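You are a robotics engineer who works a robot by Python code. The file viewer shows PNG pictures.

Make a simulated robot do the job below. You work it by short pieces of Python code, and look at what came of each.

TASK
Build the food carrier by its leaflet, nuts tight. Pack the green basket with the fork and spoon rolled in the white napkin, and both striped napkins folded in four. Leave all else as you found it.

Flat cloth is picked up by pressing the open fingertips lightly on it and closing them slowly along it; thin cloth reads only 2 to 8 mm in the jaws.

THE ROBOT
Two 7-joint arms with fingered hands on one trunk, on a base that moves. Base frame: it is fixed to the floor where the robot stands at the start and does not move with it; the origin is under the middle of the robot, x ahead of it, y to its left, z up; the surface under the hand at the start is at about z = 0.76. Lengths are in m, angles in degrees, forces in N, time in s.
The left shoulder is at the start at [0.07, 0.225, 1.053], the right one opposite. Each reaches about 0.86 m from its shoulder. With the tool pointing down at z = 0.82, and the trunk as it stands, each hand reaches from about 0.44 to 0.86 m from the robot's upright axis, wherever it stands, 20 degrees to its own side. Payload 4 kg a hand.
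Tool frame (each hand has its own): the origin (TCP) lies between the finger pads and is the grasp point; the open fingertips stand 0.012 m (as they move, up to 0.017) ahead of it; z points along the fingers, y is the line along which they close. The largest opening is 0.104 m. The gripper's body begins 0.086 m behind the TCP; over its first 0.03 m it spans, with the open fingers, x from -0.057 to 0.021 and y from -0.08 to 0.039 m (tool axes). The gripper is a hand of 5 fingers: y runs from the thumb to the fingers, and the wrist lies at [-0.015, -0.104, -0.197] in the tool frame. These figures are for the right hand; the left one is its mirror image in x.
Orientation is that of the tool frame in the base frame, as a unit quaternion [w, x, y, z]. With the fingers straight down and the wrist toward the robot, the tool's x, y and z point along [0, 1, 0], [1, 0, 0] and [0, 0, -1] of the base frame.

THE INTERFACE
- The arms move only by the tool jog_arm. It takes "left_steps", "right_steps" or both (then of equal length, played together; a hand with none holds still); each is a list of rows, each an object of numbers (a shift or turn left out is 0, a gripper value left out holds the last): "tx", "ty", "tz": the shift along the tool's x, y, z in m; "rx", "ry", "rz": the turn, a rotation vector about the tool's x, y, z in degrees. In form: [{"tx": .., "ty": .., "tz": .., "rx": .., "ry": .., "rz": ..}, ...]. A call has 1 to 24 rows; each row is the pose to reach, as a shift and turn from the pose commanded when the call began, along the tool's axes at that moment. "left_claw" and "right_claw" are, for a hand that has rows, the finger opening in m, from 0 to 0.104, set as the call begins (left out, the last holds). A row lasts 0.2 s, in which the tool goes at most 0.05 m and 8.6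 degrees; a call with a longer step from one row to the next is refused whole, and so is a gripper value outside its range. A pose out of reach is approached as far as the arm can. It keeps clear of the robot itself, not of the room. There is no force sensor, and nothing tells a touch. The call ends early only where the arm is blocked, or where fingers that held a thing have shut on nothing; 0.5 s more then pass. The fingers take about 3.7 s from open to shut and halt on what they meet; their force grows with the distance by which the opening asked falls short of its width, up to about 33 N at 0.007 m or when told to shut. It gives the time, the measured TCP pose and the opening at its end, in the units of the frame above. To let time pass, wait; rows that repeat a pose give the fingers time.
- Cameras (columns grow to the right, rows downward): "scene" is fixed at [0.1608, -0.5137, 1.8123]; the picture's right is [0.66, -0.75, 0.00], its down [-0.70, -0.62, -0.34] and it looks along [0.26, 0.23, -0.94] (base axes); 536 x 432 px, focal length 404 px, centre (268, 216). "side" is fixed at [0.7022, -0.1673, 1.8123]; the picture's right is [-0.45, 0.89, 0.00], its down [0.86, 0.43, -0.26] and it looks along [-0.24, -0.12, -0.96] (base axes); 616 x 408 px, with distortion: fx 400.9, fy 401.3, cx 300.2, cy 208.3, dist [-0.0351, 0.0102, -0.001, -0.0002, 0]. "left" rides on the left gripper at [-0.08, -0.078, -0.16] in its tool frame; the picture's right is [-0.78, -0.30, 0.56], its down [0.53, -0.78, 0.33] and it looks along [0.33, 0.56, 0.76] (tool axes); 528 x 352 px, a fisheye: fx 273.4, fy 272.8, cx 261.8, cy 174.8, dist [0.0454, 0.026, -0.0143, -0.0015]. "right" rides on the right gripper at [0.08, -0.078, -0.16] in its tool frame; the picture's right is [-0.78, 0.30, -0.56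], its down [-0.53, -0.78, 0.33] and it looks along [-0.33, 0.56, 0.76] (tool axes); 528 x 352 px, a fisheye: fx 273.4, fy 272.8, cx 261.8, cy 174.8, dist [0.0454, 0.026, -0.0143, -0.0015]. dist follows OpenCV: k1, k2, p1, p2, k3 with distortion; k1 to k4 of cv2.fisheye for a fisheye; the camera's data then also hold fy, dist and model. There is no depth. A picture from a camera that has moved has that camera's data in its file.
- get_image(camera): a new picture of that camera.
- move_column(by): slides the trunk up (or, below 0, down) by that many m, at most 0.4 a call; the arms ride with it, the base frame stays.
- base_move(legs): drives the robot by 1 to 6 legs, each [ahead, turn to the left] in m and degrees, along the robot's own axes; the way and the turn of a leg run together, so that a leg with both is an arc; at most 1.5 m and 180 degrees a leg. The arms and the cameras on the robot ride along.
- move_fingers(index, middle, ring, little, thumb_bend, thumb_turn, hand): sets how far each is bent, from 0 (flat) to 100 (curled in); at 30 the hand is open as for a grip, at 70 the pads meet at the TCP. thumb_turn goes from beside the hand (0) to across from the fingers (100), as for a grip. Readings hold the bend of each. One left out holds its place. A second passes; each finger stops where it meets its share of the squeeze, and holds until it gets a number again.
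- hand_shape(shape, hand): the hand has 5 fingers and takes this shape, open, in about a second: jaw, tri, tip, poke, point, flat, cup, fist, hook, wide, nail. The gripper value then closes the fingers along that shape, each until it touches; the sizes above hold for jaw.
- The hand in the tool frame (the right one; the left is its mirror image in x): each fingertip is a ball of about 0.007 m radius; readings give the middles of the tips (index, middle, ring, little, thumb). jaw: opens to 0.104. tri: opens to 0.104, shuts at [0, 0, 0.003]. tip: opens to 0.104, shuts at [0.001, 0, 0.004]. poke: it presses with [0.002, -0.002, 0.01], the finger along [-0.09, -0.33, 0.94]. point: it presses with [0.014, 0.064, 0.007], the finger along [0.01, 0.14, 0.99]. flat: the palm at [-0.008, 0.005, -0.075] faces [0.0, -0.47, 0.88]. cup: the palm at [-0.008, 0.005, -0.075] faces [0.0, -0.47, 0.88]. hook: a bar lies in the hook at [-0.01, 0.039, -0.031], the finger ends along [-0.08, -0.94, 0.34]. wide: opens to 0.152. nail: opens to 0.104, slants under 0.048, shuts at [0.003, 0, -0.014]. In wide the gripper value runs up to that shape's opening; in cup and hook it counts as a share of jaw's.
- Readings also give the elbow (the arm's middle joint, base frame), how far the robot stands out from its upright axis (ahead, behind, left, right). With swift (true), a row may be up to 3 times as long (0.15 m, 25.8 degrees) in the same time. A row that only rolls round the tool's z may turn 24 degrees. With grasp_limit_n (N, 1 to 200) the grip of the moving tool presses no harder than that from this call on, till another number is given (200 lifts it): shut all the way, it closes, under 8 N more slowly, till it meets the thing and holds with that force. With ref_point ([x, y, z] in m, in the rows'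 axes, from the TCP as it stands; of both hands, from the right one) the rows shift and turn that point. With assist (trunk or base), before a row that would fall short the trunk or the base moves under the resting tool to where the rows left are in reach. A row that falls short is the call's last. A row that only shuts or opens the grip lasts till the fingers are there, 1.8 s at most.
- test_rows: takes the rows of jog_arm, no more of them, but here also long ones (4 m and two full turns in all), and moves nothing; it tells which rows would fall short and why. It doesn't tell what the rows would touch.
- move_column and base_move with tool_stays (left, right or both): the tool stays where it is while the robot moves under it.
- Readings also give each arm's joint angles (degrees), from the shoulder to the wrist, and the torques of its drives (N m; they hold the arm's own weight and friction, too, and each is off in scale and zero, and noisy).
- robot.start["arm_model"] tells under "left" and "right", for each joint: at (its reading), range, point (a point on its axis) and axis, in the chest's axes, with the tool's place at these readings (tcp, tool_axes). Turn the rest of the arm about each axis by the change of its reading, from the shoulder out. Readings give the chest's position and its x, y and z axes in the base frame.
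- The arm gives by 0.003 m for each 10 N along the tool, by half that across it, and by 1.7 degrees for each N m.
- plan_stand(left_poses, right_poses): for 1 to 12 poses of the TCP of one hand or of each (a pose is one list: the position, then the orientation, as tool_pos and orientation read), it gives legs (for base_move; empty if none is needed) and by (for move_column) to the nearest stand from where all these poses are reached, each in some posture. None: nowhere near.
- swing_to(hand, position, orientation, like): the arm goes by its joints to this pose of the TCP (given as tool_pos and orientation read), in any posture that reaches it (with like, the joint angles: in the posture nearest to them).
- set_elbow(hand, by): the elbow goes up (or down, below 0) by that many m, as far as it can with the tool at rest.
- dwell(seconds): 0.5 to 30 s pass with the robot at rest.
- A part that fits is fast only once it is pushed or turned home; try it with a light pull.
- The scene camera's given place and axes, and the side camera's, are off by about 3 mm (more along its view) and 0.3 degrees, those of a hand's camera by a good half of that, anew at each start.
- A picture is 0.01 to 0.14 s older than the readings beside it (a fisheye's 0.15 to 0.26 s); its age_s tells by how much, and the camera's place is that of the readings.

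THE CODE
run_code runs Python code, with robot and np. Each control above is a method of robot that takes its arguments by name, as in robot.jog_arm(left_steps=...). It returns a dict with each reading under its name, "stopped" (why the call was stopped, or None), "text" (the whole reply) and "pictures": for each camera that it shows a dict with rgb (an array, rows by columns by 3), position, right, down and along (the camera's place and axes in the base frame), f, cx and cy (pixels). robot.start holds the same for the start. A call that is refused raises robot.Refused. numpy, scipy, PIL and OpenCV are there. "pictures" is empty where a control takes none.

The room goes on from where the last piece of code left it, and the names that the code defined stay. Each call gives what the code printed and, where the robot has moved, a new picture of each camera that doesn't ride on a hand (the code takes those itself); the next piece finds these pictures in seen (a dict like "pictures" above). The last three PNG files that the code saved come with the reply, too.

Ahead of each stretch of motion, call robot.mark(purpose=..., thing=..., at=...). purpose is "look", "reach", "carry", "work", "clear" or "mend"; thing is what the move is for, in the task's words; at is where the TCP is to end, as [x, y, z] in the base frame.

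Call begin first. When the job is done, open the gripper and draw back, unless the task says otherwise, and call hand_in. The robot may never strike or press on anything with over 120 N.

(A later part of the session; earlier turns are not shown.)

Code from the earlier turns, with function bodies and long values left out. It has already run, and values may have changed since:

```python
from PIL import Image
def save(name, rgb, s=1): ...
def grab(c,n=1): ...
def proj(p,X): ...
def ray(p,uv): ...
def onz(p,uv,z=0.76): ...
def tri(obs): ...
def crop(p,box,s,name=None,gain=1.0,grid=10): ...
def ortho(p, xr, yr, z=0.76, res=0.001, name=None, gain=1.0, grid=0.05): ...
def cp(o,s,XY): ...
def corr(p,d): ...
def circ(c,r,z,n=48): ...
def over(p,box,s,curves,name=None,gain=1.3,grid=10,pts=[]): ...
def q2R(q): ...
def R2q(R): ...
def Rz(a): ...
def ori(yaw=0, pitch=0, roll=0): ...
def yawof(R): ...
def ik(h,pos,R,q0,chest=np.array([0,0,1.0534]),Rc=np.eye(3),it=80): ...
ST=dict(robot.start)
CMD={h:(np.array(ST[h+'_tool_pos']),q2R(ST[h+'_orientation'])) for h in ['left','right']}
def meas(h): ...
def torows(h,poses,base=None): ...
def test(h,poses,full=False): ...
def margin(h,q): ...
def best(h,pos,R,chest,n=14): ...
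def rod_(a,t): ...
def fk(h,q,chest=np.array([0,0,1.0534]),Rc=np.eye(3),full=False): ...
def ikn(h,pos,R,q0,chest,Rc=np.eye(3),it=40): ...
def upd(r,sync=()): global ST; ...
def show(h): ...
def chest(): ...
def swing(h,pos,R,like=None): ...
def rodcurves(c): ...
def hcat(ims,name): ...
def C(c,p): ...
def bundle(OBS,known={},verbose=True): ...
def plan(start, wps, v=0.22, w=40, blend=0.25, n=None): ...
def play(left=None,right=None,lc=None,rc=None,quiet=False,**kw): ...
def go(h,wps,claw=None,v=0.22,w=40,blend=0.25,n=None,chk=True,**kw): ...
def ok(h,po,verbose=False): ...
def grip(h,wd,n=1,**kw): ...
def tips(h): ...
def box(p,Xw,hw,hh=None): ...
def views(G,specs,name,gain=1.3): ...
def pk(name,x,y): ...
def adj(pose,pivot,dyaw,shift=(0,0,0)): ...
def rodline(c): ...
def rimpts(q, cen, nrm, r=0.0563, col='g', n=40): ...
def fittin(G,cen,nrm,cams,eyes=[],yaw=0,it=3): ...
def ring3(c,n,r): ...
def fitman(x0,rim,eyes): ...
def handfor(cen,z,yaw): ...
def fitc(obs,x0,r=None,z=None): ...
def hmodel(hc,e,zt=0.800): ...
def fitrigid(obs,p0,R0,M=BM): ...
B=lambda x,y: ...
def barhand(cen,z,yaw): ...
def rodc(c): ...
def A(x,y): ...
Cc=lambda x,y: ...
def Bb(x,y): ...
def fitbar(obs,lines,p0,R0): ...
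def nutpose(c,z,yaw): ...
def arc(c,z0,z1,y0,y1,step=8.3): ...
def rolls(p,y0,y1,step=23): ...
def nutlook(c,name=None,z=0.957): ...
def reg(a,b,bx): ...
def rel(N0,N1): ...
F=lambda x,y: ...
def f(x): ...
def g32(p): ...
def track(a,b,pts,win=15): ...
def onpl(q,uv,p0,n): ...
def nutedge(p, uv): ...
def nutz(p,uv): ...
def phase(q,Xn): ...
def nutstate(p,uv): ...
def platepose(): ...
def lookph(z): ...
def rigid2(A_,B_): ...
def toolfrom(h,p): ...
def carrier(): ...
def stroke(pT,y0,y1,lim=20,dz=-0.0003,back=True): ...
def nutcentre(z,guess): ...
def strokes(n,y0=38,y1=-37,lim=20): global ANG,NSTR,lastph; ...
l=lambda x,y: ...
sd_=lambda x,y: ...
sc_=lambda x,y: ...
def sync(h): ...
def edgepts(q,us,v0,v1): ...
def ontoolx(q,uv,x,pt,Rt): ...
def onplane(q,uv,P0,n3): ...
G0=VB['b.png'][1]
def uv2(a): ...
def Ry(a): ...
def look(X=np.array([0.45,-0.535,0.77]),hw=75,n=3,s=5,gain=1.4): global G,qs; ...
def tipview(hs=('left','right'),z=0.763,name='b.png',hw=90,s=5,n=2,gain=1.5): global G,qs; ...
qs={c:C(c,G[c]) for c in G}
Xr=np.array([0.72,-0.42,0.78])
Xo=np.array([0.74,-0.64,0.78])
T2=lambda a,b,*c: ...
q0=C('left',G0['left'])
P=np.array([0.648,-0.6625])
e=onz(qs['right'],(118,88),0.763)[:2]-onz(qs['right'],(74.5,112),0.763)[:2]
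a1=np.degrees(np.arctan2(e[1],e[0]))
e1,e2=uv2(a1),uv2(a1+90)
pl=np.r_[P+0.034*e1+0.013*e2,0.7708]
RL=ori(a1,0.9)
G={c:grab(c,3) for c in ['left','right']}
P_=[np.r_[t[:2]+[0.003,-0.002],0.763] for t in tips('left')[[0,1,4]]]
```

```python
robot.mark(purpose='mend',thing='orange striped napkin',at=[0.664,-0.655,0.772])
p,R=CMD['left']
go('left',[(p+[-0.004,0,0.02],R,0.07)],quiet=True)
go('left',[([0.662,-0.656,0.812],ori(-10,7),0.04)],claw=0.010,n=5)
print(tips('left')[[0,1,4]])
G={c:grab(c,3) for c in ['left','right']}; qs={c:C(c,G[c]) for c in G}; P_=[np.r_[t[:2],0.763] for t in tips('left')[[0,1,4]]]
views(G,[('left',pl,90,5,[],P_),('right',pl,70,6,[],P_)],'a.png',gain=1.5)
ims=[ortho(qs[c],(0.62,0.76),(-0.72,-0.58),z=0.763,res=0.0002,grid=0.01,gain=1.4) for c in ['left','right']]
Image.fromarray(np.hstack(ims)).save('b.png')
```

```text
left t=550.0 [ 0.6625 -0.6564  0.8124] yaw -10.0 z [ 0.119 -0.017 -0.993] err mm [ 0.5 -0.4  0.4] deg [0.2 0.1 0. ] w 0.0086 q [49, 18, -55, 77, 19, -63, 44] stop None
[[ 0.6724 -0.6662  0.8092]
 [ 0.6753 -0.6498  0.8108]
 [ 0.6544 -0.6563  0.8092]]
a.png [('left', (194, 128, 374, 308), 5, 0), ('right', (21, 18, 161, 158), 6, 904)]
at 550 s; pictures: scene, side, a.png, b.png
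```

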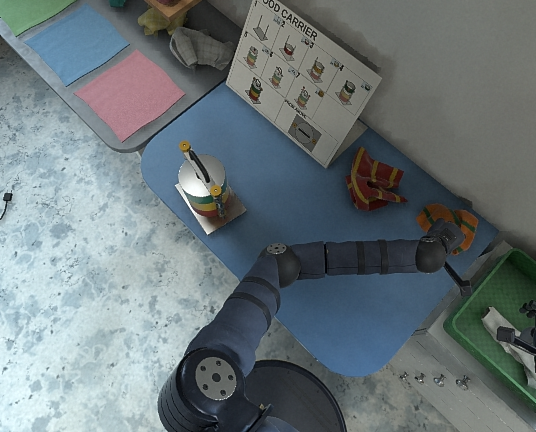

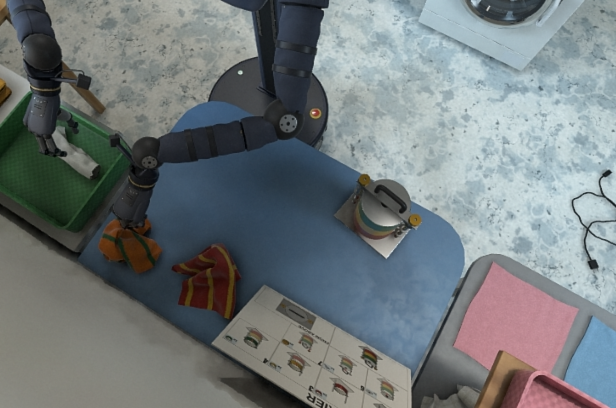

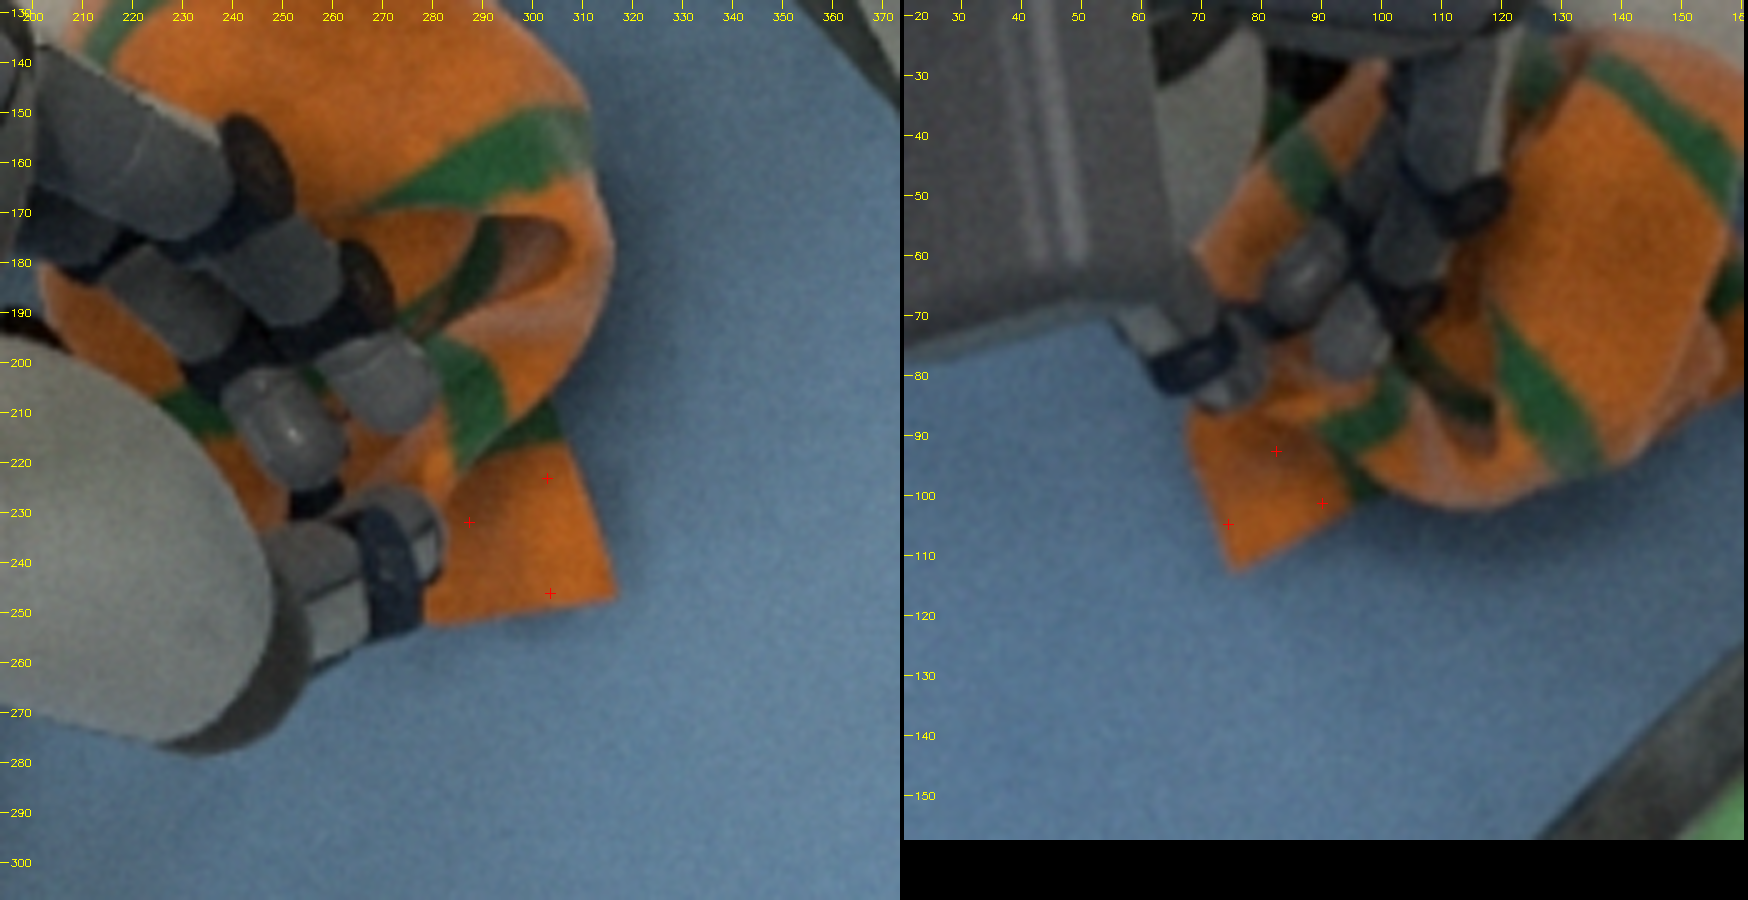

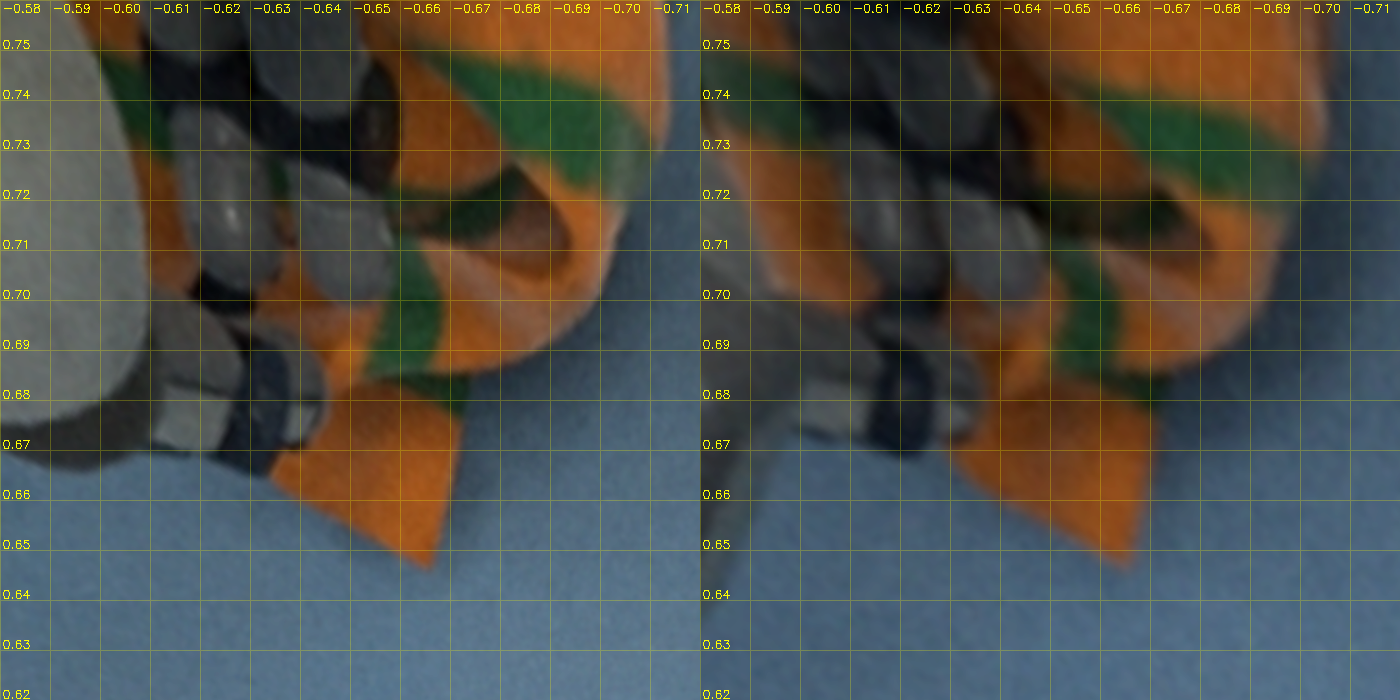

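```python
RL=ori(-12,0.9); pl=np.array([0.680,-0.6645,0.7725])
robot.mark(purpose='reach',thing='orange striped napkin',at=pl.tolist())
go('left',[(pl+[-0.004,0,0.03],RL,0.03),(pl,RL,0.04)],claw=0.036,w=15)
print(tips('left')[[0,1,4]])
Gb={c:grab(c,2) for c in ['left','right']}
grip('left',0.0,n=7,grasp_limit_n=5)
print(ST['left_fingertips'])
G={c:grab(c,2) for c in ['left','right']}
hcat([over(C('left',x['left']),(190,135,350,295),4,[],gain=1.6) for x in (Gb,G)]+[over(C('right',G['right']),(50,30,150,130),6,[],gain=1.6)],'a.png')
```

```text
left t=552.3 [ 0.6802 -0.6644  0.7731] yaw -12.1 z [ 0.017 -0.005 -1.   ] err mm [0.2 0.1 0.6] deg [-0.1 -0.1 -0.1] w 0.0335 q [52, 12, -55, 61, 26, -58, 35] stop None
[[ 0.7032 -0.6768  0.7695]
 [ 0.7066 -0.6613  0.7695]
 [ 0.6559 -0.6598  0.7689]]
left t=555.6 [ 0.6801 -0.6646  0.7742] yaw -12.0 z [ 0.017 -0.005 -1.   ] err mm [ 0.1 -0.1  1.7] deg [-0.1 -0.1 -0. ] w 0.0 q [52, 12, -55, 61, 26, -58, 35] stop None
[[-0.0099, 0.0023, 0.0039], [0.01, 0.0045, 0.0048], [0.0254, -0.0058, -0.064], [0.037, -0.0061, -0.069], [0.0012, -0.0082, 0.0046]]
at 556 s; pictures: scene, side, a.png
```

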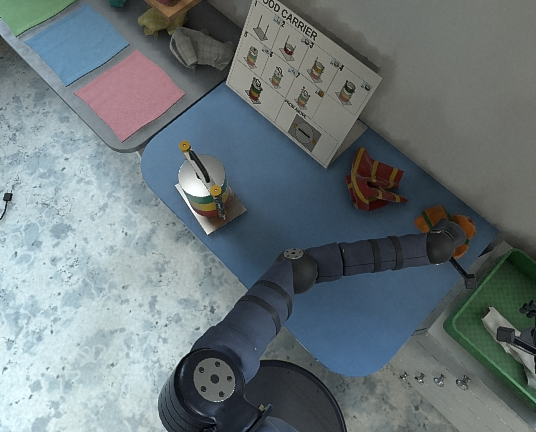

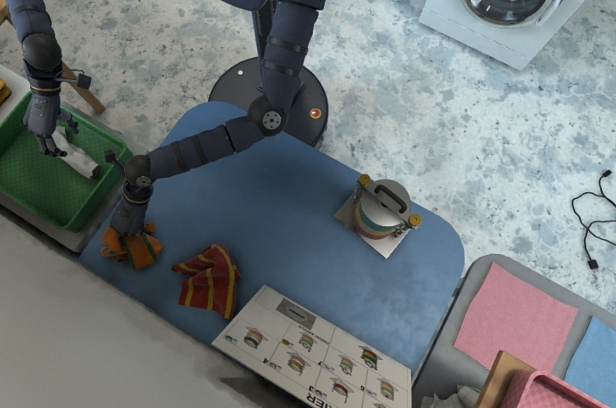

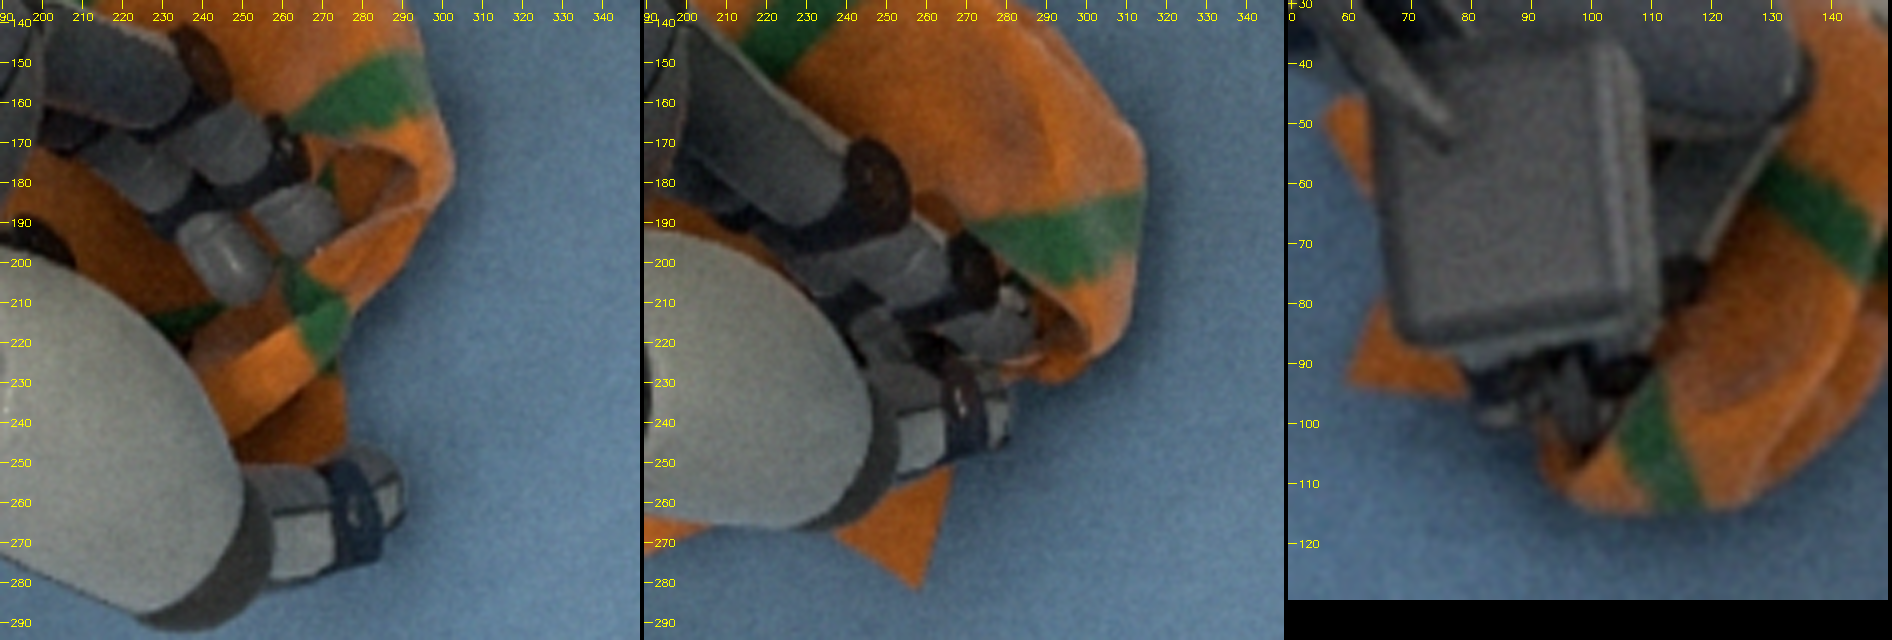

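```python
robot.mark(purpose='carry',thing='orange striped napkin',at=[0.53,-0.52,1.06])
Lp=plan(CMD['left'],[([0.668,-0.655,0.82],ori(-12,2),0.08),([0.60,-0.60,0.95],ori(-12,8),0.16),([0.54,-0.53,1.07],ori(-12,15),0.16)],blend=0.4)
Rp=plan(CMD['right'],[([0.53,-0.80,0.93],ori(0,0,40),0.06)],w=20,n=len(Lp))
a,b=ok('right',Rp),ok('left',Lp); print(a,b,len(Rp),len(Lp))
if a and b: play(left=Lp,right=Rp,lc=0,rc=0.05,grasp_limit_n=12)
print(ST['left_fingertips'],ST['left_elbow'])
look([0.54,-0.53,0.95],70,s=6)
```

```text
True True 15 15
left t=559.2 [ 0.5399 -0.5293  1.0699] yaw -12.2 z [ 0.254 -0.052 -0.966] err mm [-0.1  0.7 -0.1] deg [ 0.1 -0.  -0.2] w 0.0 q [57, 48, -36, 125, 44, -90, 44] stop None
right t=559.2 [ 0.5296 -0.8     0.9306] yaw -0.1 z [ 0.     0.643 -0.766] err mm [-0.4  0.   0.6] deg [ 0.   0.  -0.1] w 0.0494 q [58, 48, -67, 108, 58, -44, 69] stop None
[[-0.0081, 0.0004, 0.0037], [0.0105, 0.004, 0.0041], [0.0246, -0.0054, -0.0646], [0.0369, -0.0054, -0.0703], [0.0027, -0.0077, 0.0037]] [0.289, -0.248, 1.059]
b.png [('scene', (317, 165, 457, 305), 6, 0), ('side', (118, 107, 258, 247), 6, 844)]
at 561 s; pictures: scene, side, a.png, b.png
```

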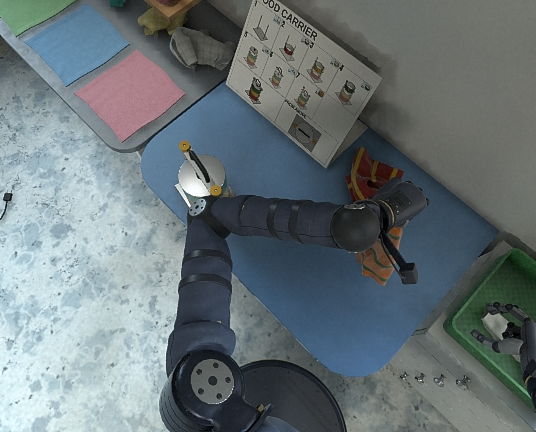

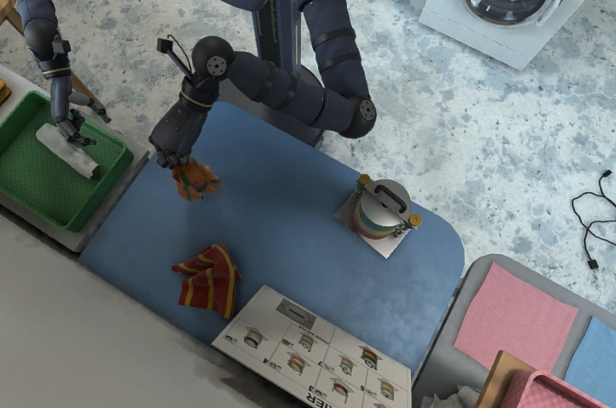

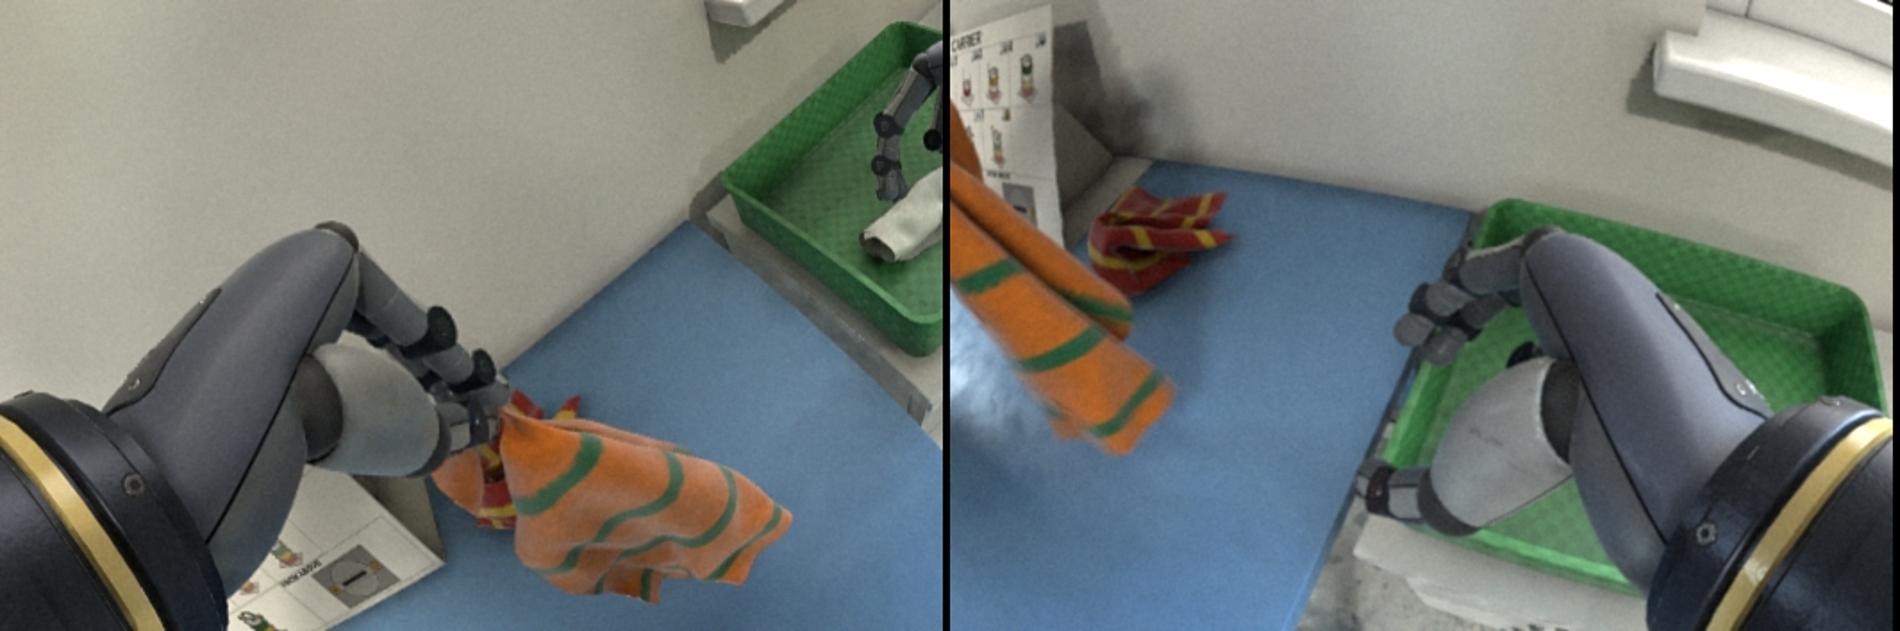

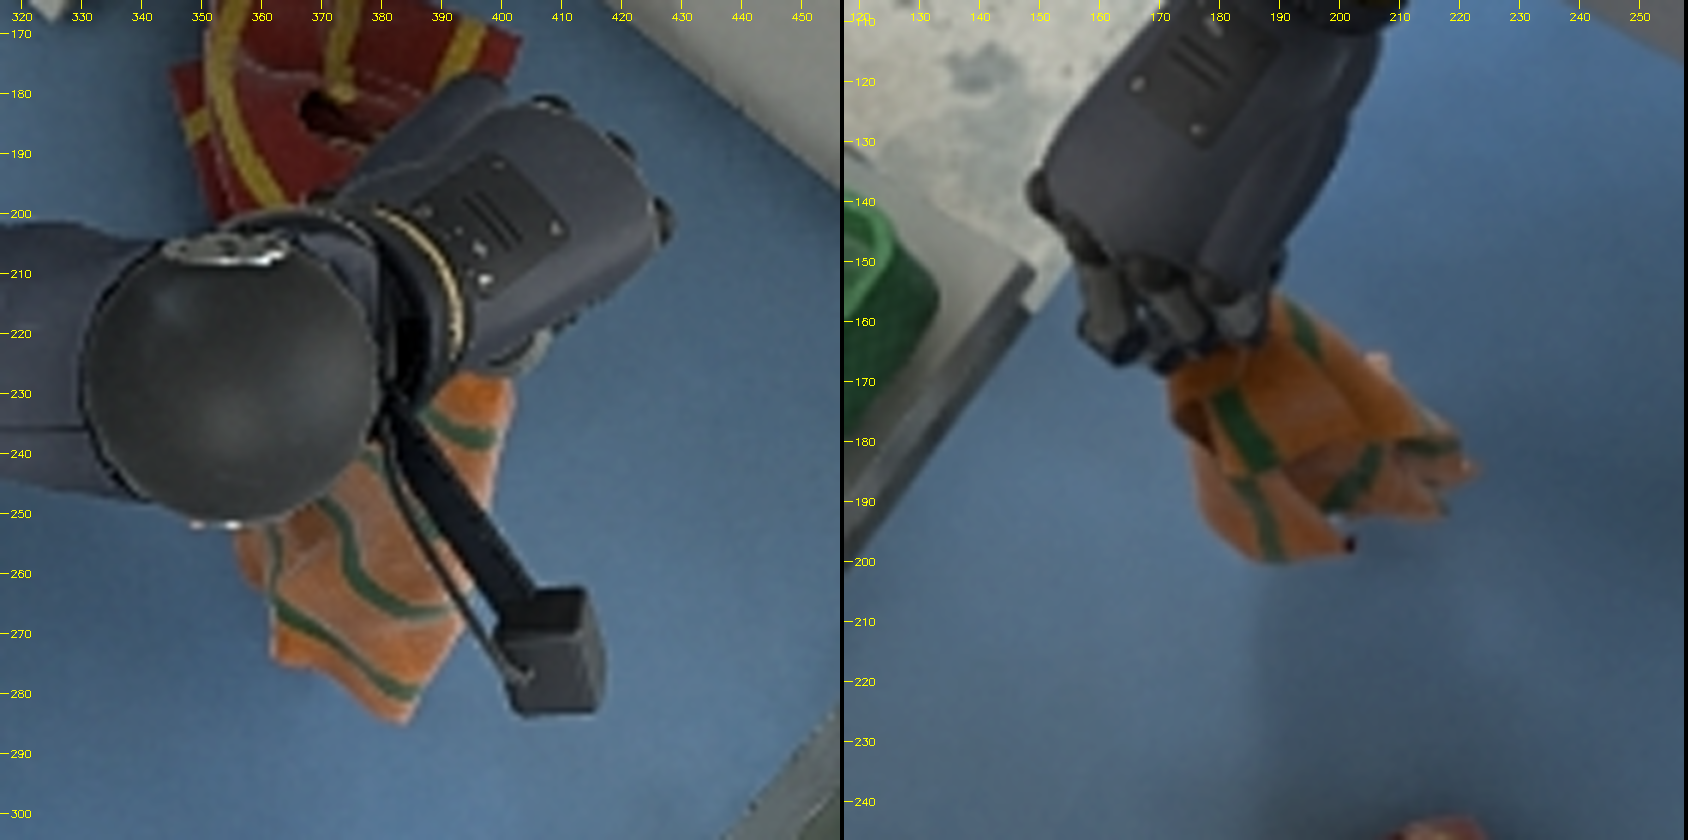

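```python
import time
a0=grab('right',1); time.sleep(1.5); a1=grab('right',1)
print(np.abs(a0['rgb'][:,:150].astype(float)-a1['rgb'][:,:150]).mean())
G={c:grab(c,2) for c in ['right','left','side','scene']}; qs={c:C(c,G[c]) for c in G}
hcat([over(qs['left'],(230,200,460,352),5,[],gain=1.5),over(qs['right'],(0,70,150,270),4,[],gain=1.5)],'a.png')
views(G,[('scene',np.array([0.52,-0.53,0.92]),50,8),('side',np.array([0.54,-0.53,0.92]),45,9)],'b.png',gain=1.4)
```

```text
3.3754103535353535
b.png [('scene', (328, 195, 428, 295), 8, 0), ('side', (146, 136, 236, 226), 9, 804)]
at 561 s; pictures: a.png, b.png
```

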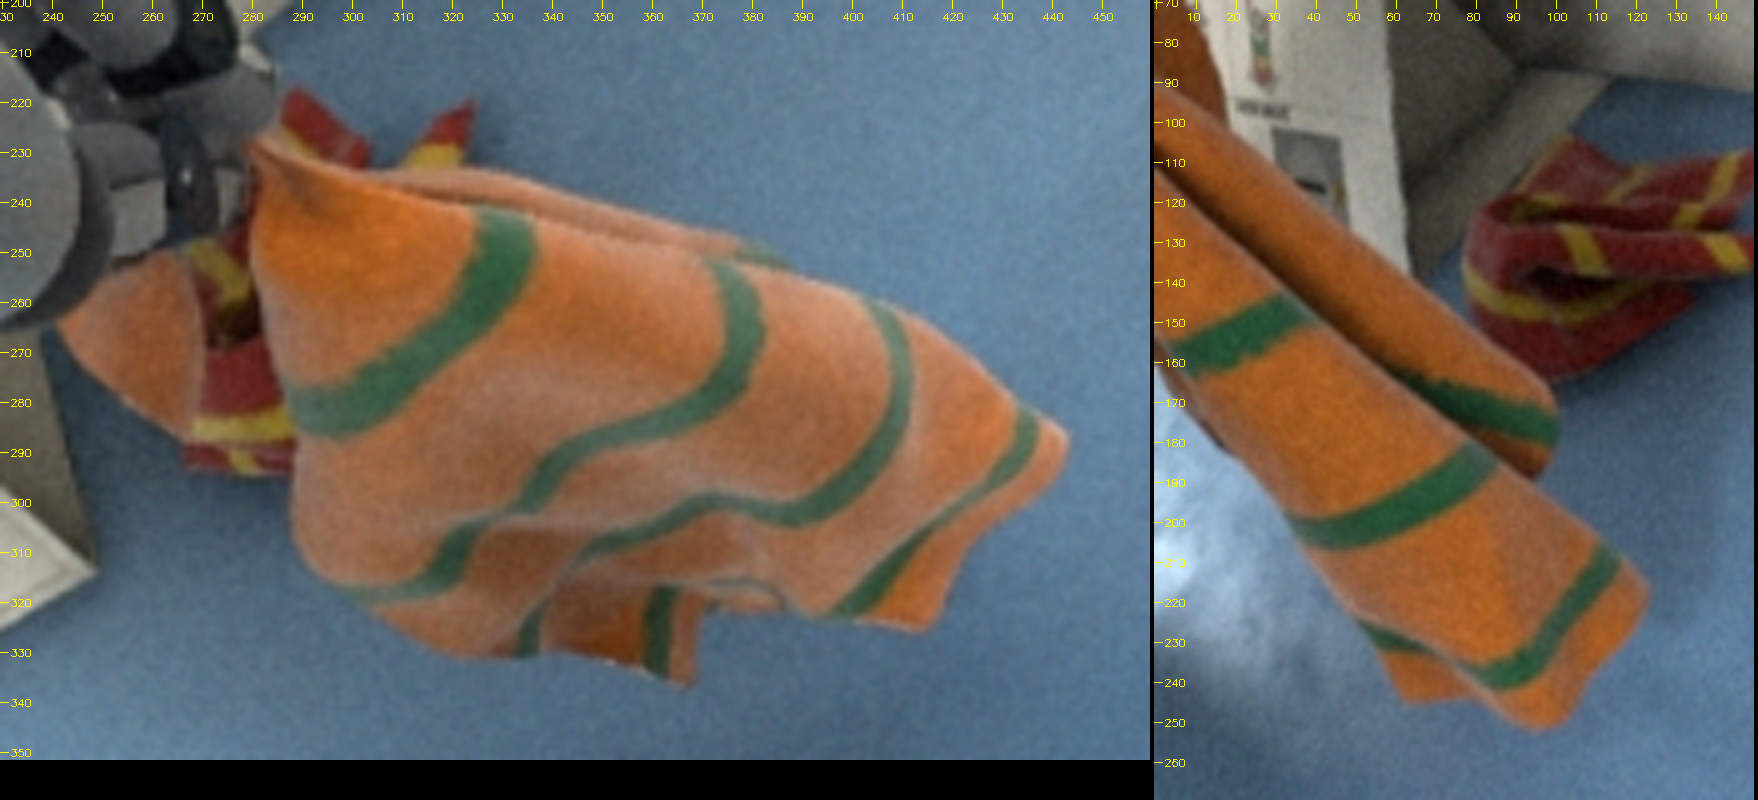

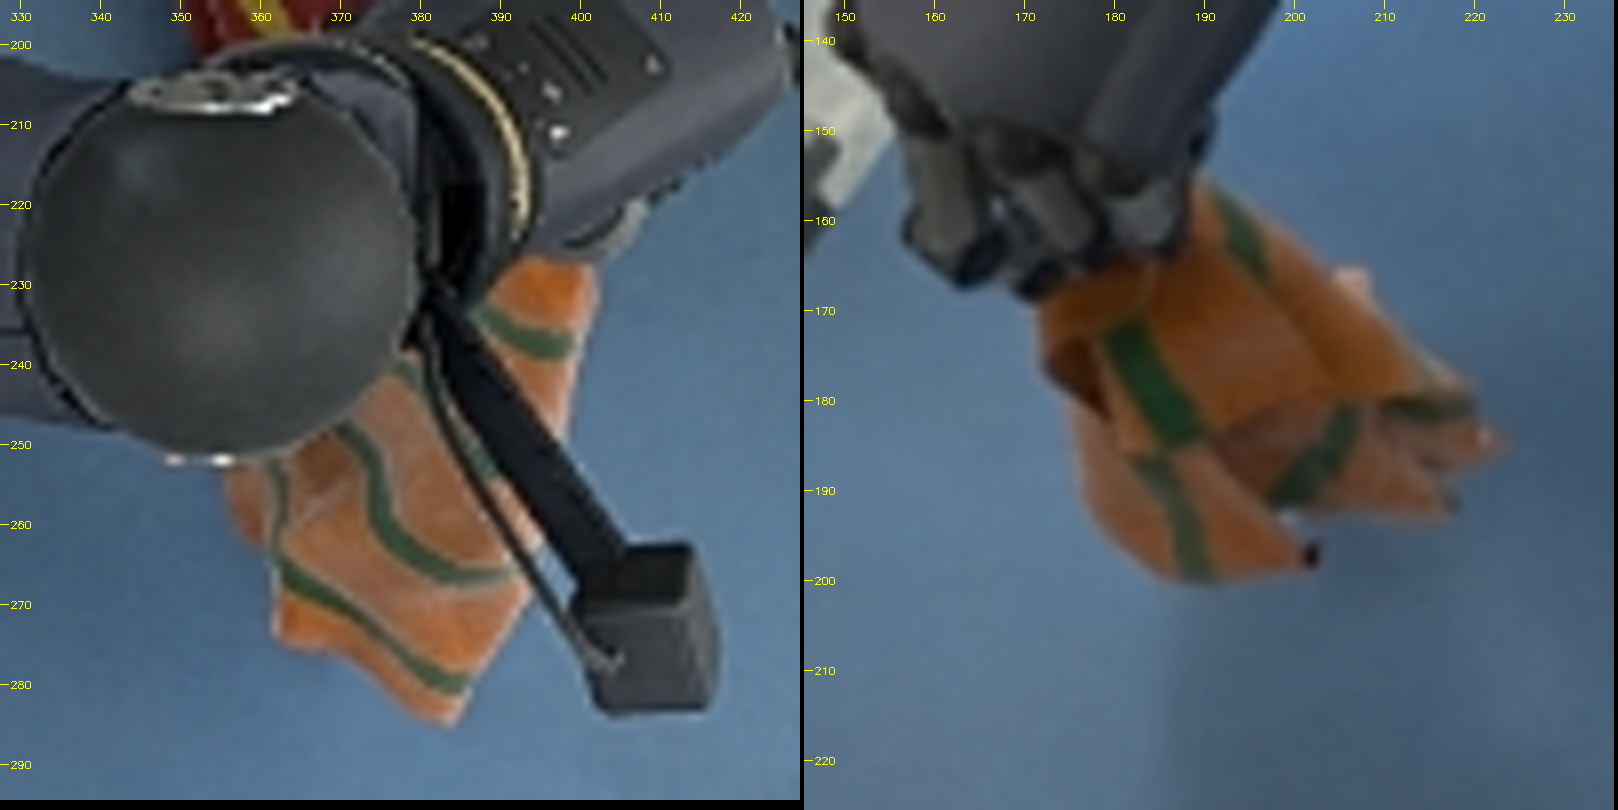

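```python
def t3(**kw): 
    P,e=tri([(qs[c],uv) for c,uv in kw.items()]); return np.round(P,3).tolist(),e
print('fold a',t3(left=(443,286),right=(123,218),scene=(384,285)))
print('fold b',t3(left=(415,326),right=(95,252),scene=(362,274)))
for sv in [(223.5,185),(217,192.5),(207,165.5)]:
    print('S?',sv,t3(left=(368,337),side=sv), t3(left=(368,337),side=sv,right=(62,245)))
print('S lr',t3(left=(368,337),right=(62,245)))
print('fold b side',t3(left=(415,326),side=(207,165.5)))
for rv in [(100,178),(95,189)]:
  for sv in [(202,198.5),(189,200.5)]: print('Q',rv,sv,t3(right=rv,side=sv))
for sv in [(181,186),(212,180),(172,176)]: print('P',sv,t3(left=(268,288),side=sv),t3(left=(241,265),side=sv))
```

```text
fold a ([0.504, -0.606, 0.817], [12.72, 24.91, 6.31])
fold b ([0.483, -0.546, 0.772], [5.54, 1.97, 2.06])
S? (223.5, 185) ([0.492, -0.489, 0.82], [0.51, 0.27]) ([0.485, -0.493, 0.795], [10.91, 2.17, 10.75])
S? (217, 192.5) ([0.505, -0.492, 0.805], [8.89, 4.81]) ([0.493, -0.494, 0.792], [9.03, 8.27, 15.37])
S? (207, 165.5) ([0.48, -0.516, 0.909], [8.22, 3.6]) ([0.475, -0.527, 0.846], [26.98, 6.81, 17.14])
S lr ([0.485, -0.483, 0.783], [10.18, 9.52])
fold b side ([0.467, -0.55, 0.832], [1.11, 0.53])
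Q (100, 178) (202, 198.5) ([0.565, -0.525, 0.828], [10.27, 6.07])
Q (100, 178) (189, 200.5) ([0.573, -0.542, 0.838], [0.86, 0.49])
Q (95, 189) (202, 198.5) ([0.557, -0.524, 0.82], [4.76, 2.8])
Q (95, 189) (189, 200.5) ([0.565, -0.542, 0.832], [4.66, 2.67])
P (181, 186) ([0.557, -0.492, 1.006], [26.02, 11.9]) ([0.568, -0.485, 1.033], [17.58, 8.09])
P (212, 180) ([0.537, -0.467, 0.994], [8.42, 3.83]) ([0.548, -0.461, 1.026], [17.01, 7.68])
P (172, 176) ([0.546, -0.506, 1.029], [35.02, 14.65]) ([0.557, -0.5, 1.052], [26.44, 11.18])
at 561 s; pictures: none, as the robot has not moved
```

```python
print('fold a',t3(left=(443,286),right=(95,252),scene=(384,285)))
print('fold b',t3(left=(415,326),right=(62,245),scene=(362,274),side=(207,165.5)))
r=qs['right']
def epi(c0,uv,c1,ts):
    q=qs[c0]; d=ray(q,uv); return np.array([q['position']+d*t for t in ts])
cur=[epi('right',uv,'side',np.linspace(0.25,0.45,21)) for uv in [(123,218),(100,178),(95,189)]]
a=over(qs['side'],(146,136,236,226),9,cur,gain=1.5); b=over(qs['left'],(230,200,460,352),4,cur,gain=1.5)
hcat([a,b],'a.png')
for sv in [(202,198.5),(217,192.5),(199,191)]: print(sv,t3(right=(123,218),side=sv))
```

```text
fold a ([0.481, -0.604, 0.836], [2.0, 1.82, 0.86])
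fold b ([0.467, -0.548, 0.836], [1.98, 0.29, 0.94, 0.75])
(202, 198.5) ([0.548, -0.547, 0.756], [5.16, 3.09])
(217, 192.5) ([0.532, -0.53, 0.747], [17.52, 10.64])
(199, 191) ([0.539, -0.56, 0.774], [7.82, 4.49])
at 561 s; pictures: a.png
```

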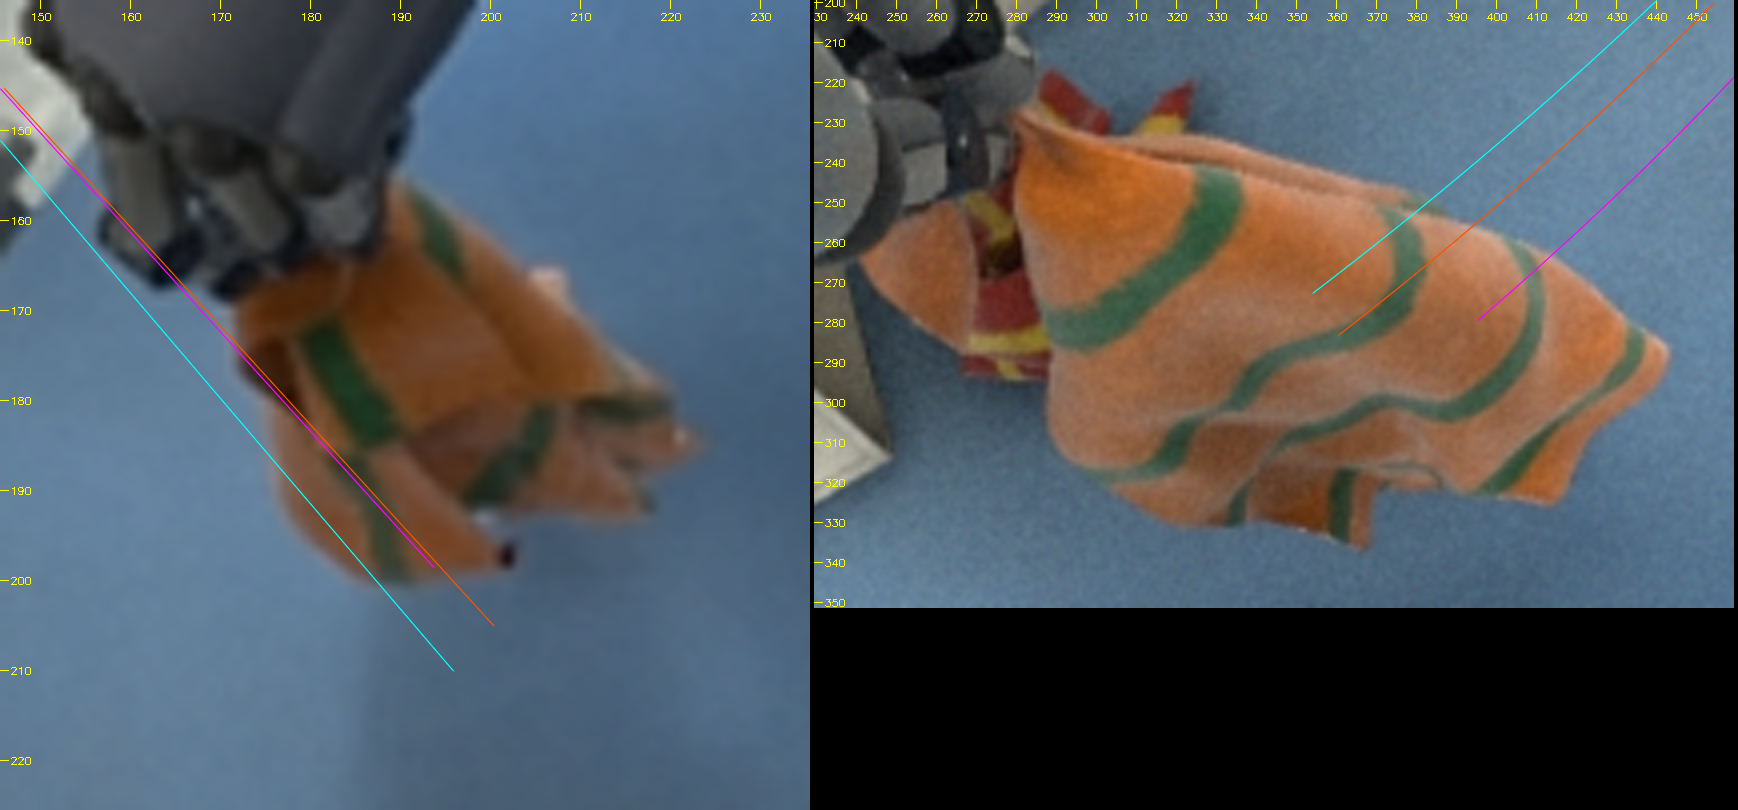

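```python
for yw in [80,100,115]:
    Lp=plan(CMD['left'],[([0.55,-0.53,1.10],ori(yw/2,-8)),([0.56,-0.53,1.12],ori(yw,-20))],w=38,blend=0.4)
    print(yw,len(Lp),ok('left',Lp,True))
for yw in [-50,-65,-80]:
    Rp=plan(CMD['right'],[([0.44,-0.66,0.90],ori(yw,0,70))],w=38,blend=0.4)
    print(yw,len(Rp),ok('right',Rp,True))
print(ST["left joints allow a turn about the tool's z of"])
```

```text
every row is in reach
80 15 True
every row is in reach
100 18 True
every row is in reach
115 20 True
every row is in reach
-50 10 True
every row is in reach
-65 12 True
every row is in reach
-80 14 True
[220.0, -110.0]
at 561 s; pictures: scene, side
```

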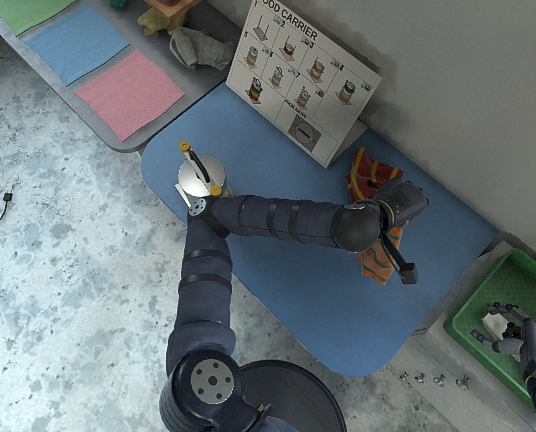

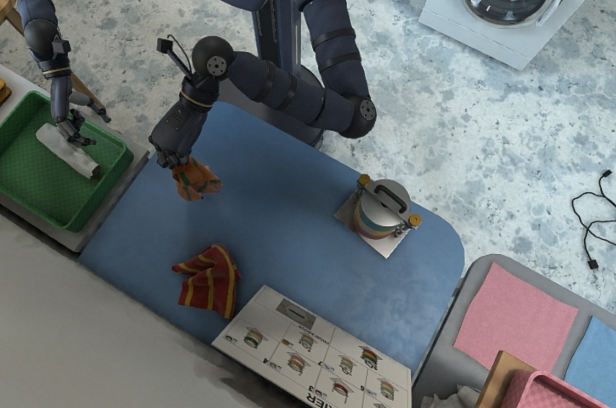

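```python
import inspect
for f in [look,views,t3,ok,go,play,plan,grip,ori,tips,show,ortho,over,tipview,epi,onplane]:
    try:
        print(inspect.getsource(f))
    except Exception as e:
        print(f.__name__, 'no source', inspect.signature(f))
look(np.array([0.53,-0.53,0.93]),130,1,3)
show()
```

```text
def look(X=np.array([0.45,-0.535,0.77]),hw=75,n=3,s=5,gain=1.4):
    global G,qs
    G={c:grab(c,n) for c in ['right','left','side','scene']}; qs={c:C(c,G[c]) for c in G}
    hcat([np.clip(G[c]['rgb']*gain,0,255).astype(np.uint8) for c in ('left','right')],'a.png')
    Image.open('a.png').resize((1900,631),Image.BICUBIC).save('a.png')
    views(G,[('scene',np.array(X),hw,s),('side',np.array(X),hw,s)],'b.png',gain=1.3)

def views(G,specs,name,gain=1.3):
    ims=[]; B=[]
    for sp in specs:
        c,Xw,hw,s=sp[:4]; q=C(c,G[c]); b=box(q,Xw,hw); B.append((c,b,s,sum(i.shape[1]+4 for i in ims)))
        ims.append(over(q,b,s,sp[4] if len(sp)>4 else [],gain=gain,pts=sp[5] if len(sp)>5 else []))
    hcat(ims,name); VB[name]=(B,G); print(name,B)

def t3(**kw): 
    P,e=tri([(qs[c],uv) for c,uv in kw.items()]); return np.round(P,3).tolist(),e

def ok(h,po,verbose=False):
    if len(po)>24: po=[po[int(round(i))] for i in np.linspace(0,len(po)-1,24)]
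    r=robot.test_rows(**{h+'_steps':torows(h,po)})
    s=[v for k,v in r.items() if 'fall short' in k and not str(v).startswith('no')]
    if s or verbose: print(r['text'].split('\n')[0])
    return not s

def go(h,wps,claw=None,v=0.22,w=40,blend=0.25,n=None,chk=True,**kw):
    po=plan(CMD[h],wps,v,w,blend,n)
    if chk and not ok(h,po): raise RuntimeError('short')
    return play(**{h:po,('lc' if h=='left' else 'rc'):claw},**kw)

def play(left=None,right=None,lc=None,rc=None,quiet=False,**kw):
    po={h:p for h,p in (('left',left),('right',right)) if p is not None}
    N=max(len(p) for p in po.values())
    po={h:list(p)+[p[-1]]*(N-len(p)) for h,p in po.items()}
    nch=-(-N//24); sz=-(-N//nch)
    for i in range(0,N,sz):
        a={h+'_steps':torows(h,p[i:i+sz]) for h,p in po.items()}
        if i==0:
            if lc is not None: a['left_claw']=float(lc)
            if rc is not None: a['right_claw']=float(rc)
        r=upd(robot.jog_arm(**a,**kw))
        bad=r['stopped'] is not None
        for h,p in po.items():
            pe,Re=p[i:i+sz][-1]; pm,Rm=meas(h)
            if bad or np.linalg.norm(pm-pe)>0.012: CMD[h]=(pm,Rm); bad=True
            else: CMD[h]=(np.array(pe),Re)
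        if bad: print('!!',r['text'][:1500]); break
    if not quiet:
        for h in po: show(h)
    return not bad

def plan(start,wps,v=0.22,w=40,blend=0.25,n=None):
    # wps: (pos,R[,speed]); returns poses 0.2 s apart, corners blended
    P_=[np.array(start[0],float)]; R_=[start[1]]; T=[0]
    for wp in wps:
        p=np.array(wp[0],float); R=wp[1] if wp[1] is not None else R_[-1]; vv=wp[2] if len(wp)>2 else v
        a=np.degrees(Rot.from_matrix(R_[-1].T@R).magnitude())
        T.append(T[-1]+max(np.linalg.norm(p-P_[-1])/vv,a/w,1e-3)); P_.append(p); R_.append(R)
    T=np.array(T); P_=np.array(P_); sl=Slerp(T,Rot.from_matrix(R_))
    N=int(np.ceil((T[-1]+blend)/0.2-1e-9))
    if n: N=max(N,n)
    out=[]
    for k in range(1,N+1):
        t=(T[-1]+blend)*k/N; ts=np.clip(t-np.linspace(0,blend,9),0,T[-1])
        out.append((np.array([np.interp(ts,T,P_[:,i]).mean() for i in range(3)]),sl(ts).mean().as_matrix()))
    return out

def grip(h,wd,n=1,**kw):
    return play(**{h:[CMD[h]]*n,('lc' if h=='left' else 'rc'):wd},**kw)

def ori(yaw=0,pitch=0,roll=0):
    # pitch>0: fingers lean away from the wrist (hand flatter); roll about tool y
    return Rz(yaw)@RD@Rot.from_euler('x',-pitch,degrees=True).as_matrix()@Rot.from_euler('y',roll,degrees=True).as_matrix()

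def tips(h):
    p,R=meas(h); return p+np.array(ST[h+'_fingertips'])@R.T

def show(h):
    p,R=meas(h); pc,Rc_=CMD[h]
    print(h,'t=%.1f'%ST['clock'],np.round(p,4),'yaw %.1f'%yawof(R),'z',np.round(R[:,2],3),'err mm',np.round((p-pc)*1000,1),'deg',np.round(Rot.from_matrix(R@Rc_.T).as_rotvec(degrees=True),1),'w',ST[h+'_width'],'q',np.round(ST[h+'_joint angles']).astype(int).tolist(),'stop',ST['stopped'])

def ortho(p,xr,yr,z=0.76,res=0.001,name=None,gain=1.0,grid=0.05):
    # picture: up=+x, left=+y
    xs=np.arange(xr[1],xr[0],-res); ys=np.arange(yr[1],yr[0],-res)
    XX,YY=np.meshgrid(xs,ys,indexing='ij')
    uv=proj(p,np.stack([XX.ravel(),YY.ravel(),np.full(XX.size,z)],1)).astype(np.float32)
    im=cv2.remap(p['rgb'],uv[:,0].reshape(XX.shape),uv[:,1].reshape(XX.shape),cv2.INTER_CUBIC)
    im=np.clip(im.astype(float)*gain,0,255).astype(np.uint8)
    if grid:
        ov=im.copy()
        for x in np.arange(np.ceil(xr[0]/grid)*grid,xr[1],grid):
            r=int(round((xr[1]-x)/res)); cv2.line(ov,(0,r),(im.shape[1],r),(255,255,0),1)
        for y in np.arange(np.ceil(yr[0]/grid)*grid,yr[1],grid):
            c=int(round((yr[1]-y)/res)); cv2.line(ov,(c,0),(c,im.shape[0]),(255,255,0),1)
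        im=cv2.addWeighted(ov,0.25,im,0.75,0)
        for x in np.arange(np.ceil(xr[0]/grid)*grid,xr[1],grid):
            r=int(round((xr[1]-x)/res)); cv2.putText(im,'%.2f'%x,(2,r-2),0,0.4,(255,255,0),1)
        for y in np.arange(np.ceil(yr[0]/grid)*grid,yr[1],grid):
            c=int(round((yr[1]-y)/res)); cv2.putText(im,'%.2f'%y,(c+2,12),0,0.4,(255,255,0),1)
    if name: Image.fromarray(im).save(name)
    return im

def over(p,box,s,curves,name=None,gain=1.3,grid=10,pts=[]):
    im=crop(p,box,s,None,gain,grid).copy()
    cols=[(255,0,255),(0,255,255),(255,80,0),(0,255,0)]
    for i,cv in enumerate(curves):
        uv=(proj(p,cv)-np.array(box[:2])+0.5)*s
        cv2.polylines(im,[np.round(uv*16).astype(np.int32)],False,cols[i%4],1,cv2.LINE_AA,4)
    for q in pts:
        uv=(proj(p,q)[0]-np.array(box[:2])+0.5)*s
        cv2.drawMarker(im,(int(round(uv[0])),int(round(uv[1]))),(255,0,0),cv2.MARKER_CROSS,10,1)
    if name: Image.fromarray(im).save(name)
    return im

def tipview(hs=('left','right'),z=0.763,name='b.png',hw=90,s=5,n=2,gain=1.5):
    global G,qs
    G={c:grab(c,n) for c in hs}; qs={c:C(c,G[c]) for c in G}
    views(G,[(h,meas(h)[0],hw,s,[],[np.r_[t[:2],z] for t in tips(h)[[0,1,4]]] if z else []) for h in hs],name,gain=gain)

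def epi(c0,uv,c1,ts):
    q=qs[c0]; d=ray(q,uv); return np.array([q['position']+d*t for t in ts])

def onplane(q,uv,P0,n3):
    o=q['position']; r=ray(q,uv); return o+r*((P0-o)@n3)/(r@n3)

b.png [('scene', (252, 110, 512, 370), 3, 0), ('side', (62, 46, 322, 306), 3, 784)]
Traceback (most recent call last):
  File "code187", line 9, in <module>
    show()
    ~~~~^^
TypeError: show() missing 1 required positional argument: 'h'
at 561 s; pictures: a.png, b.png
```

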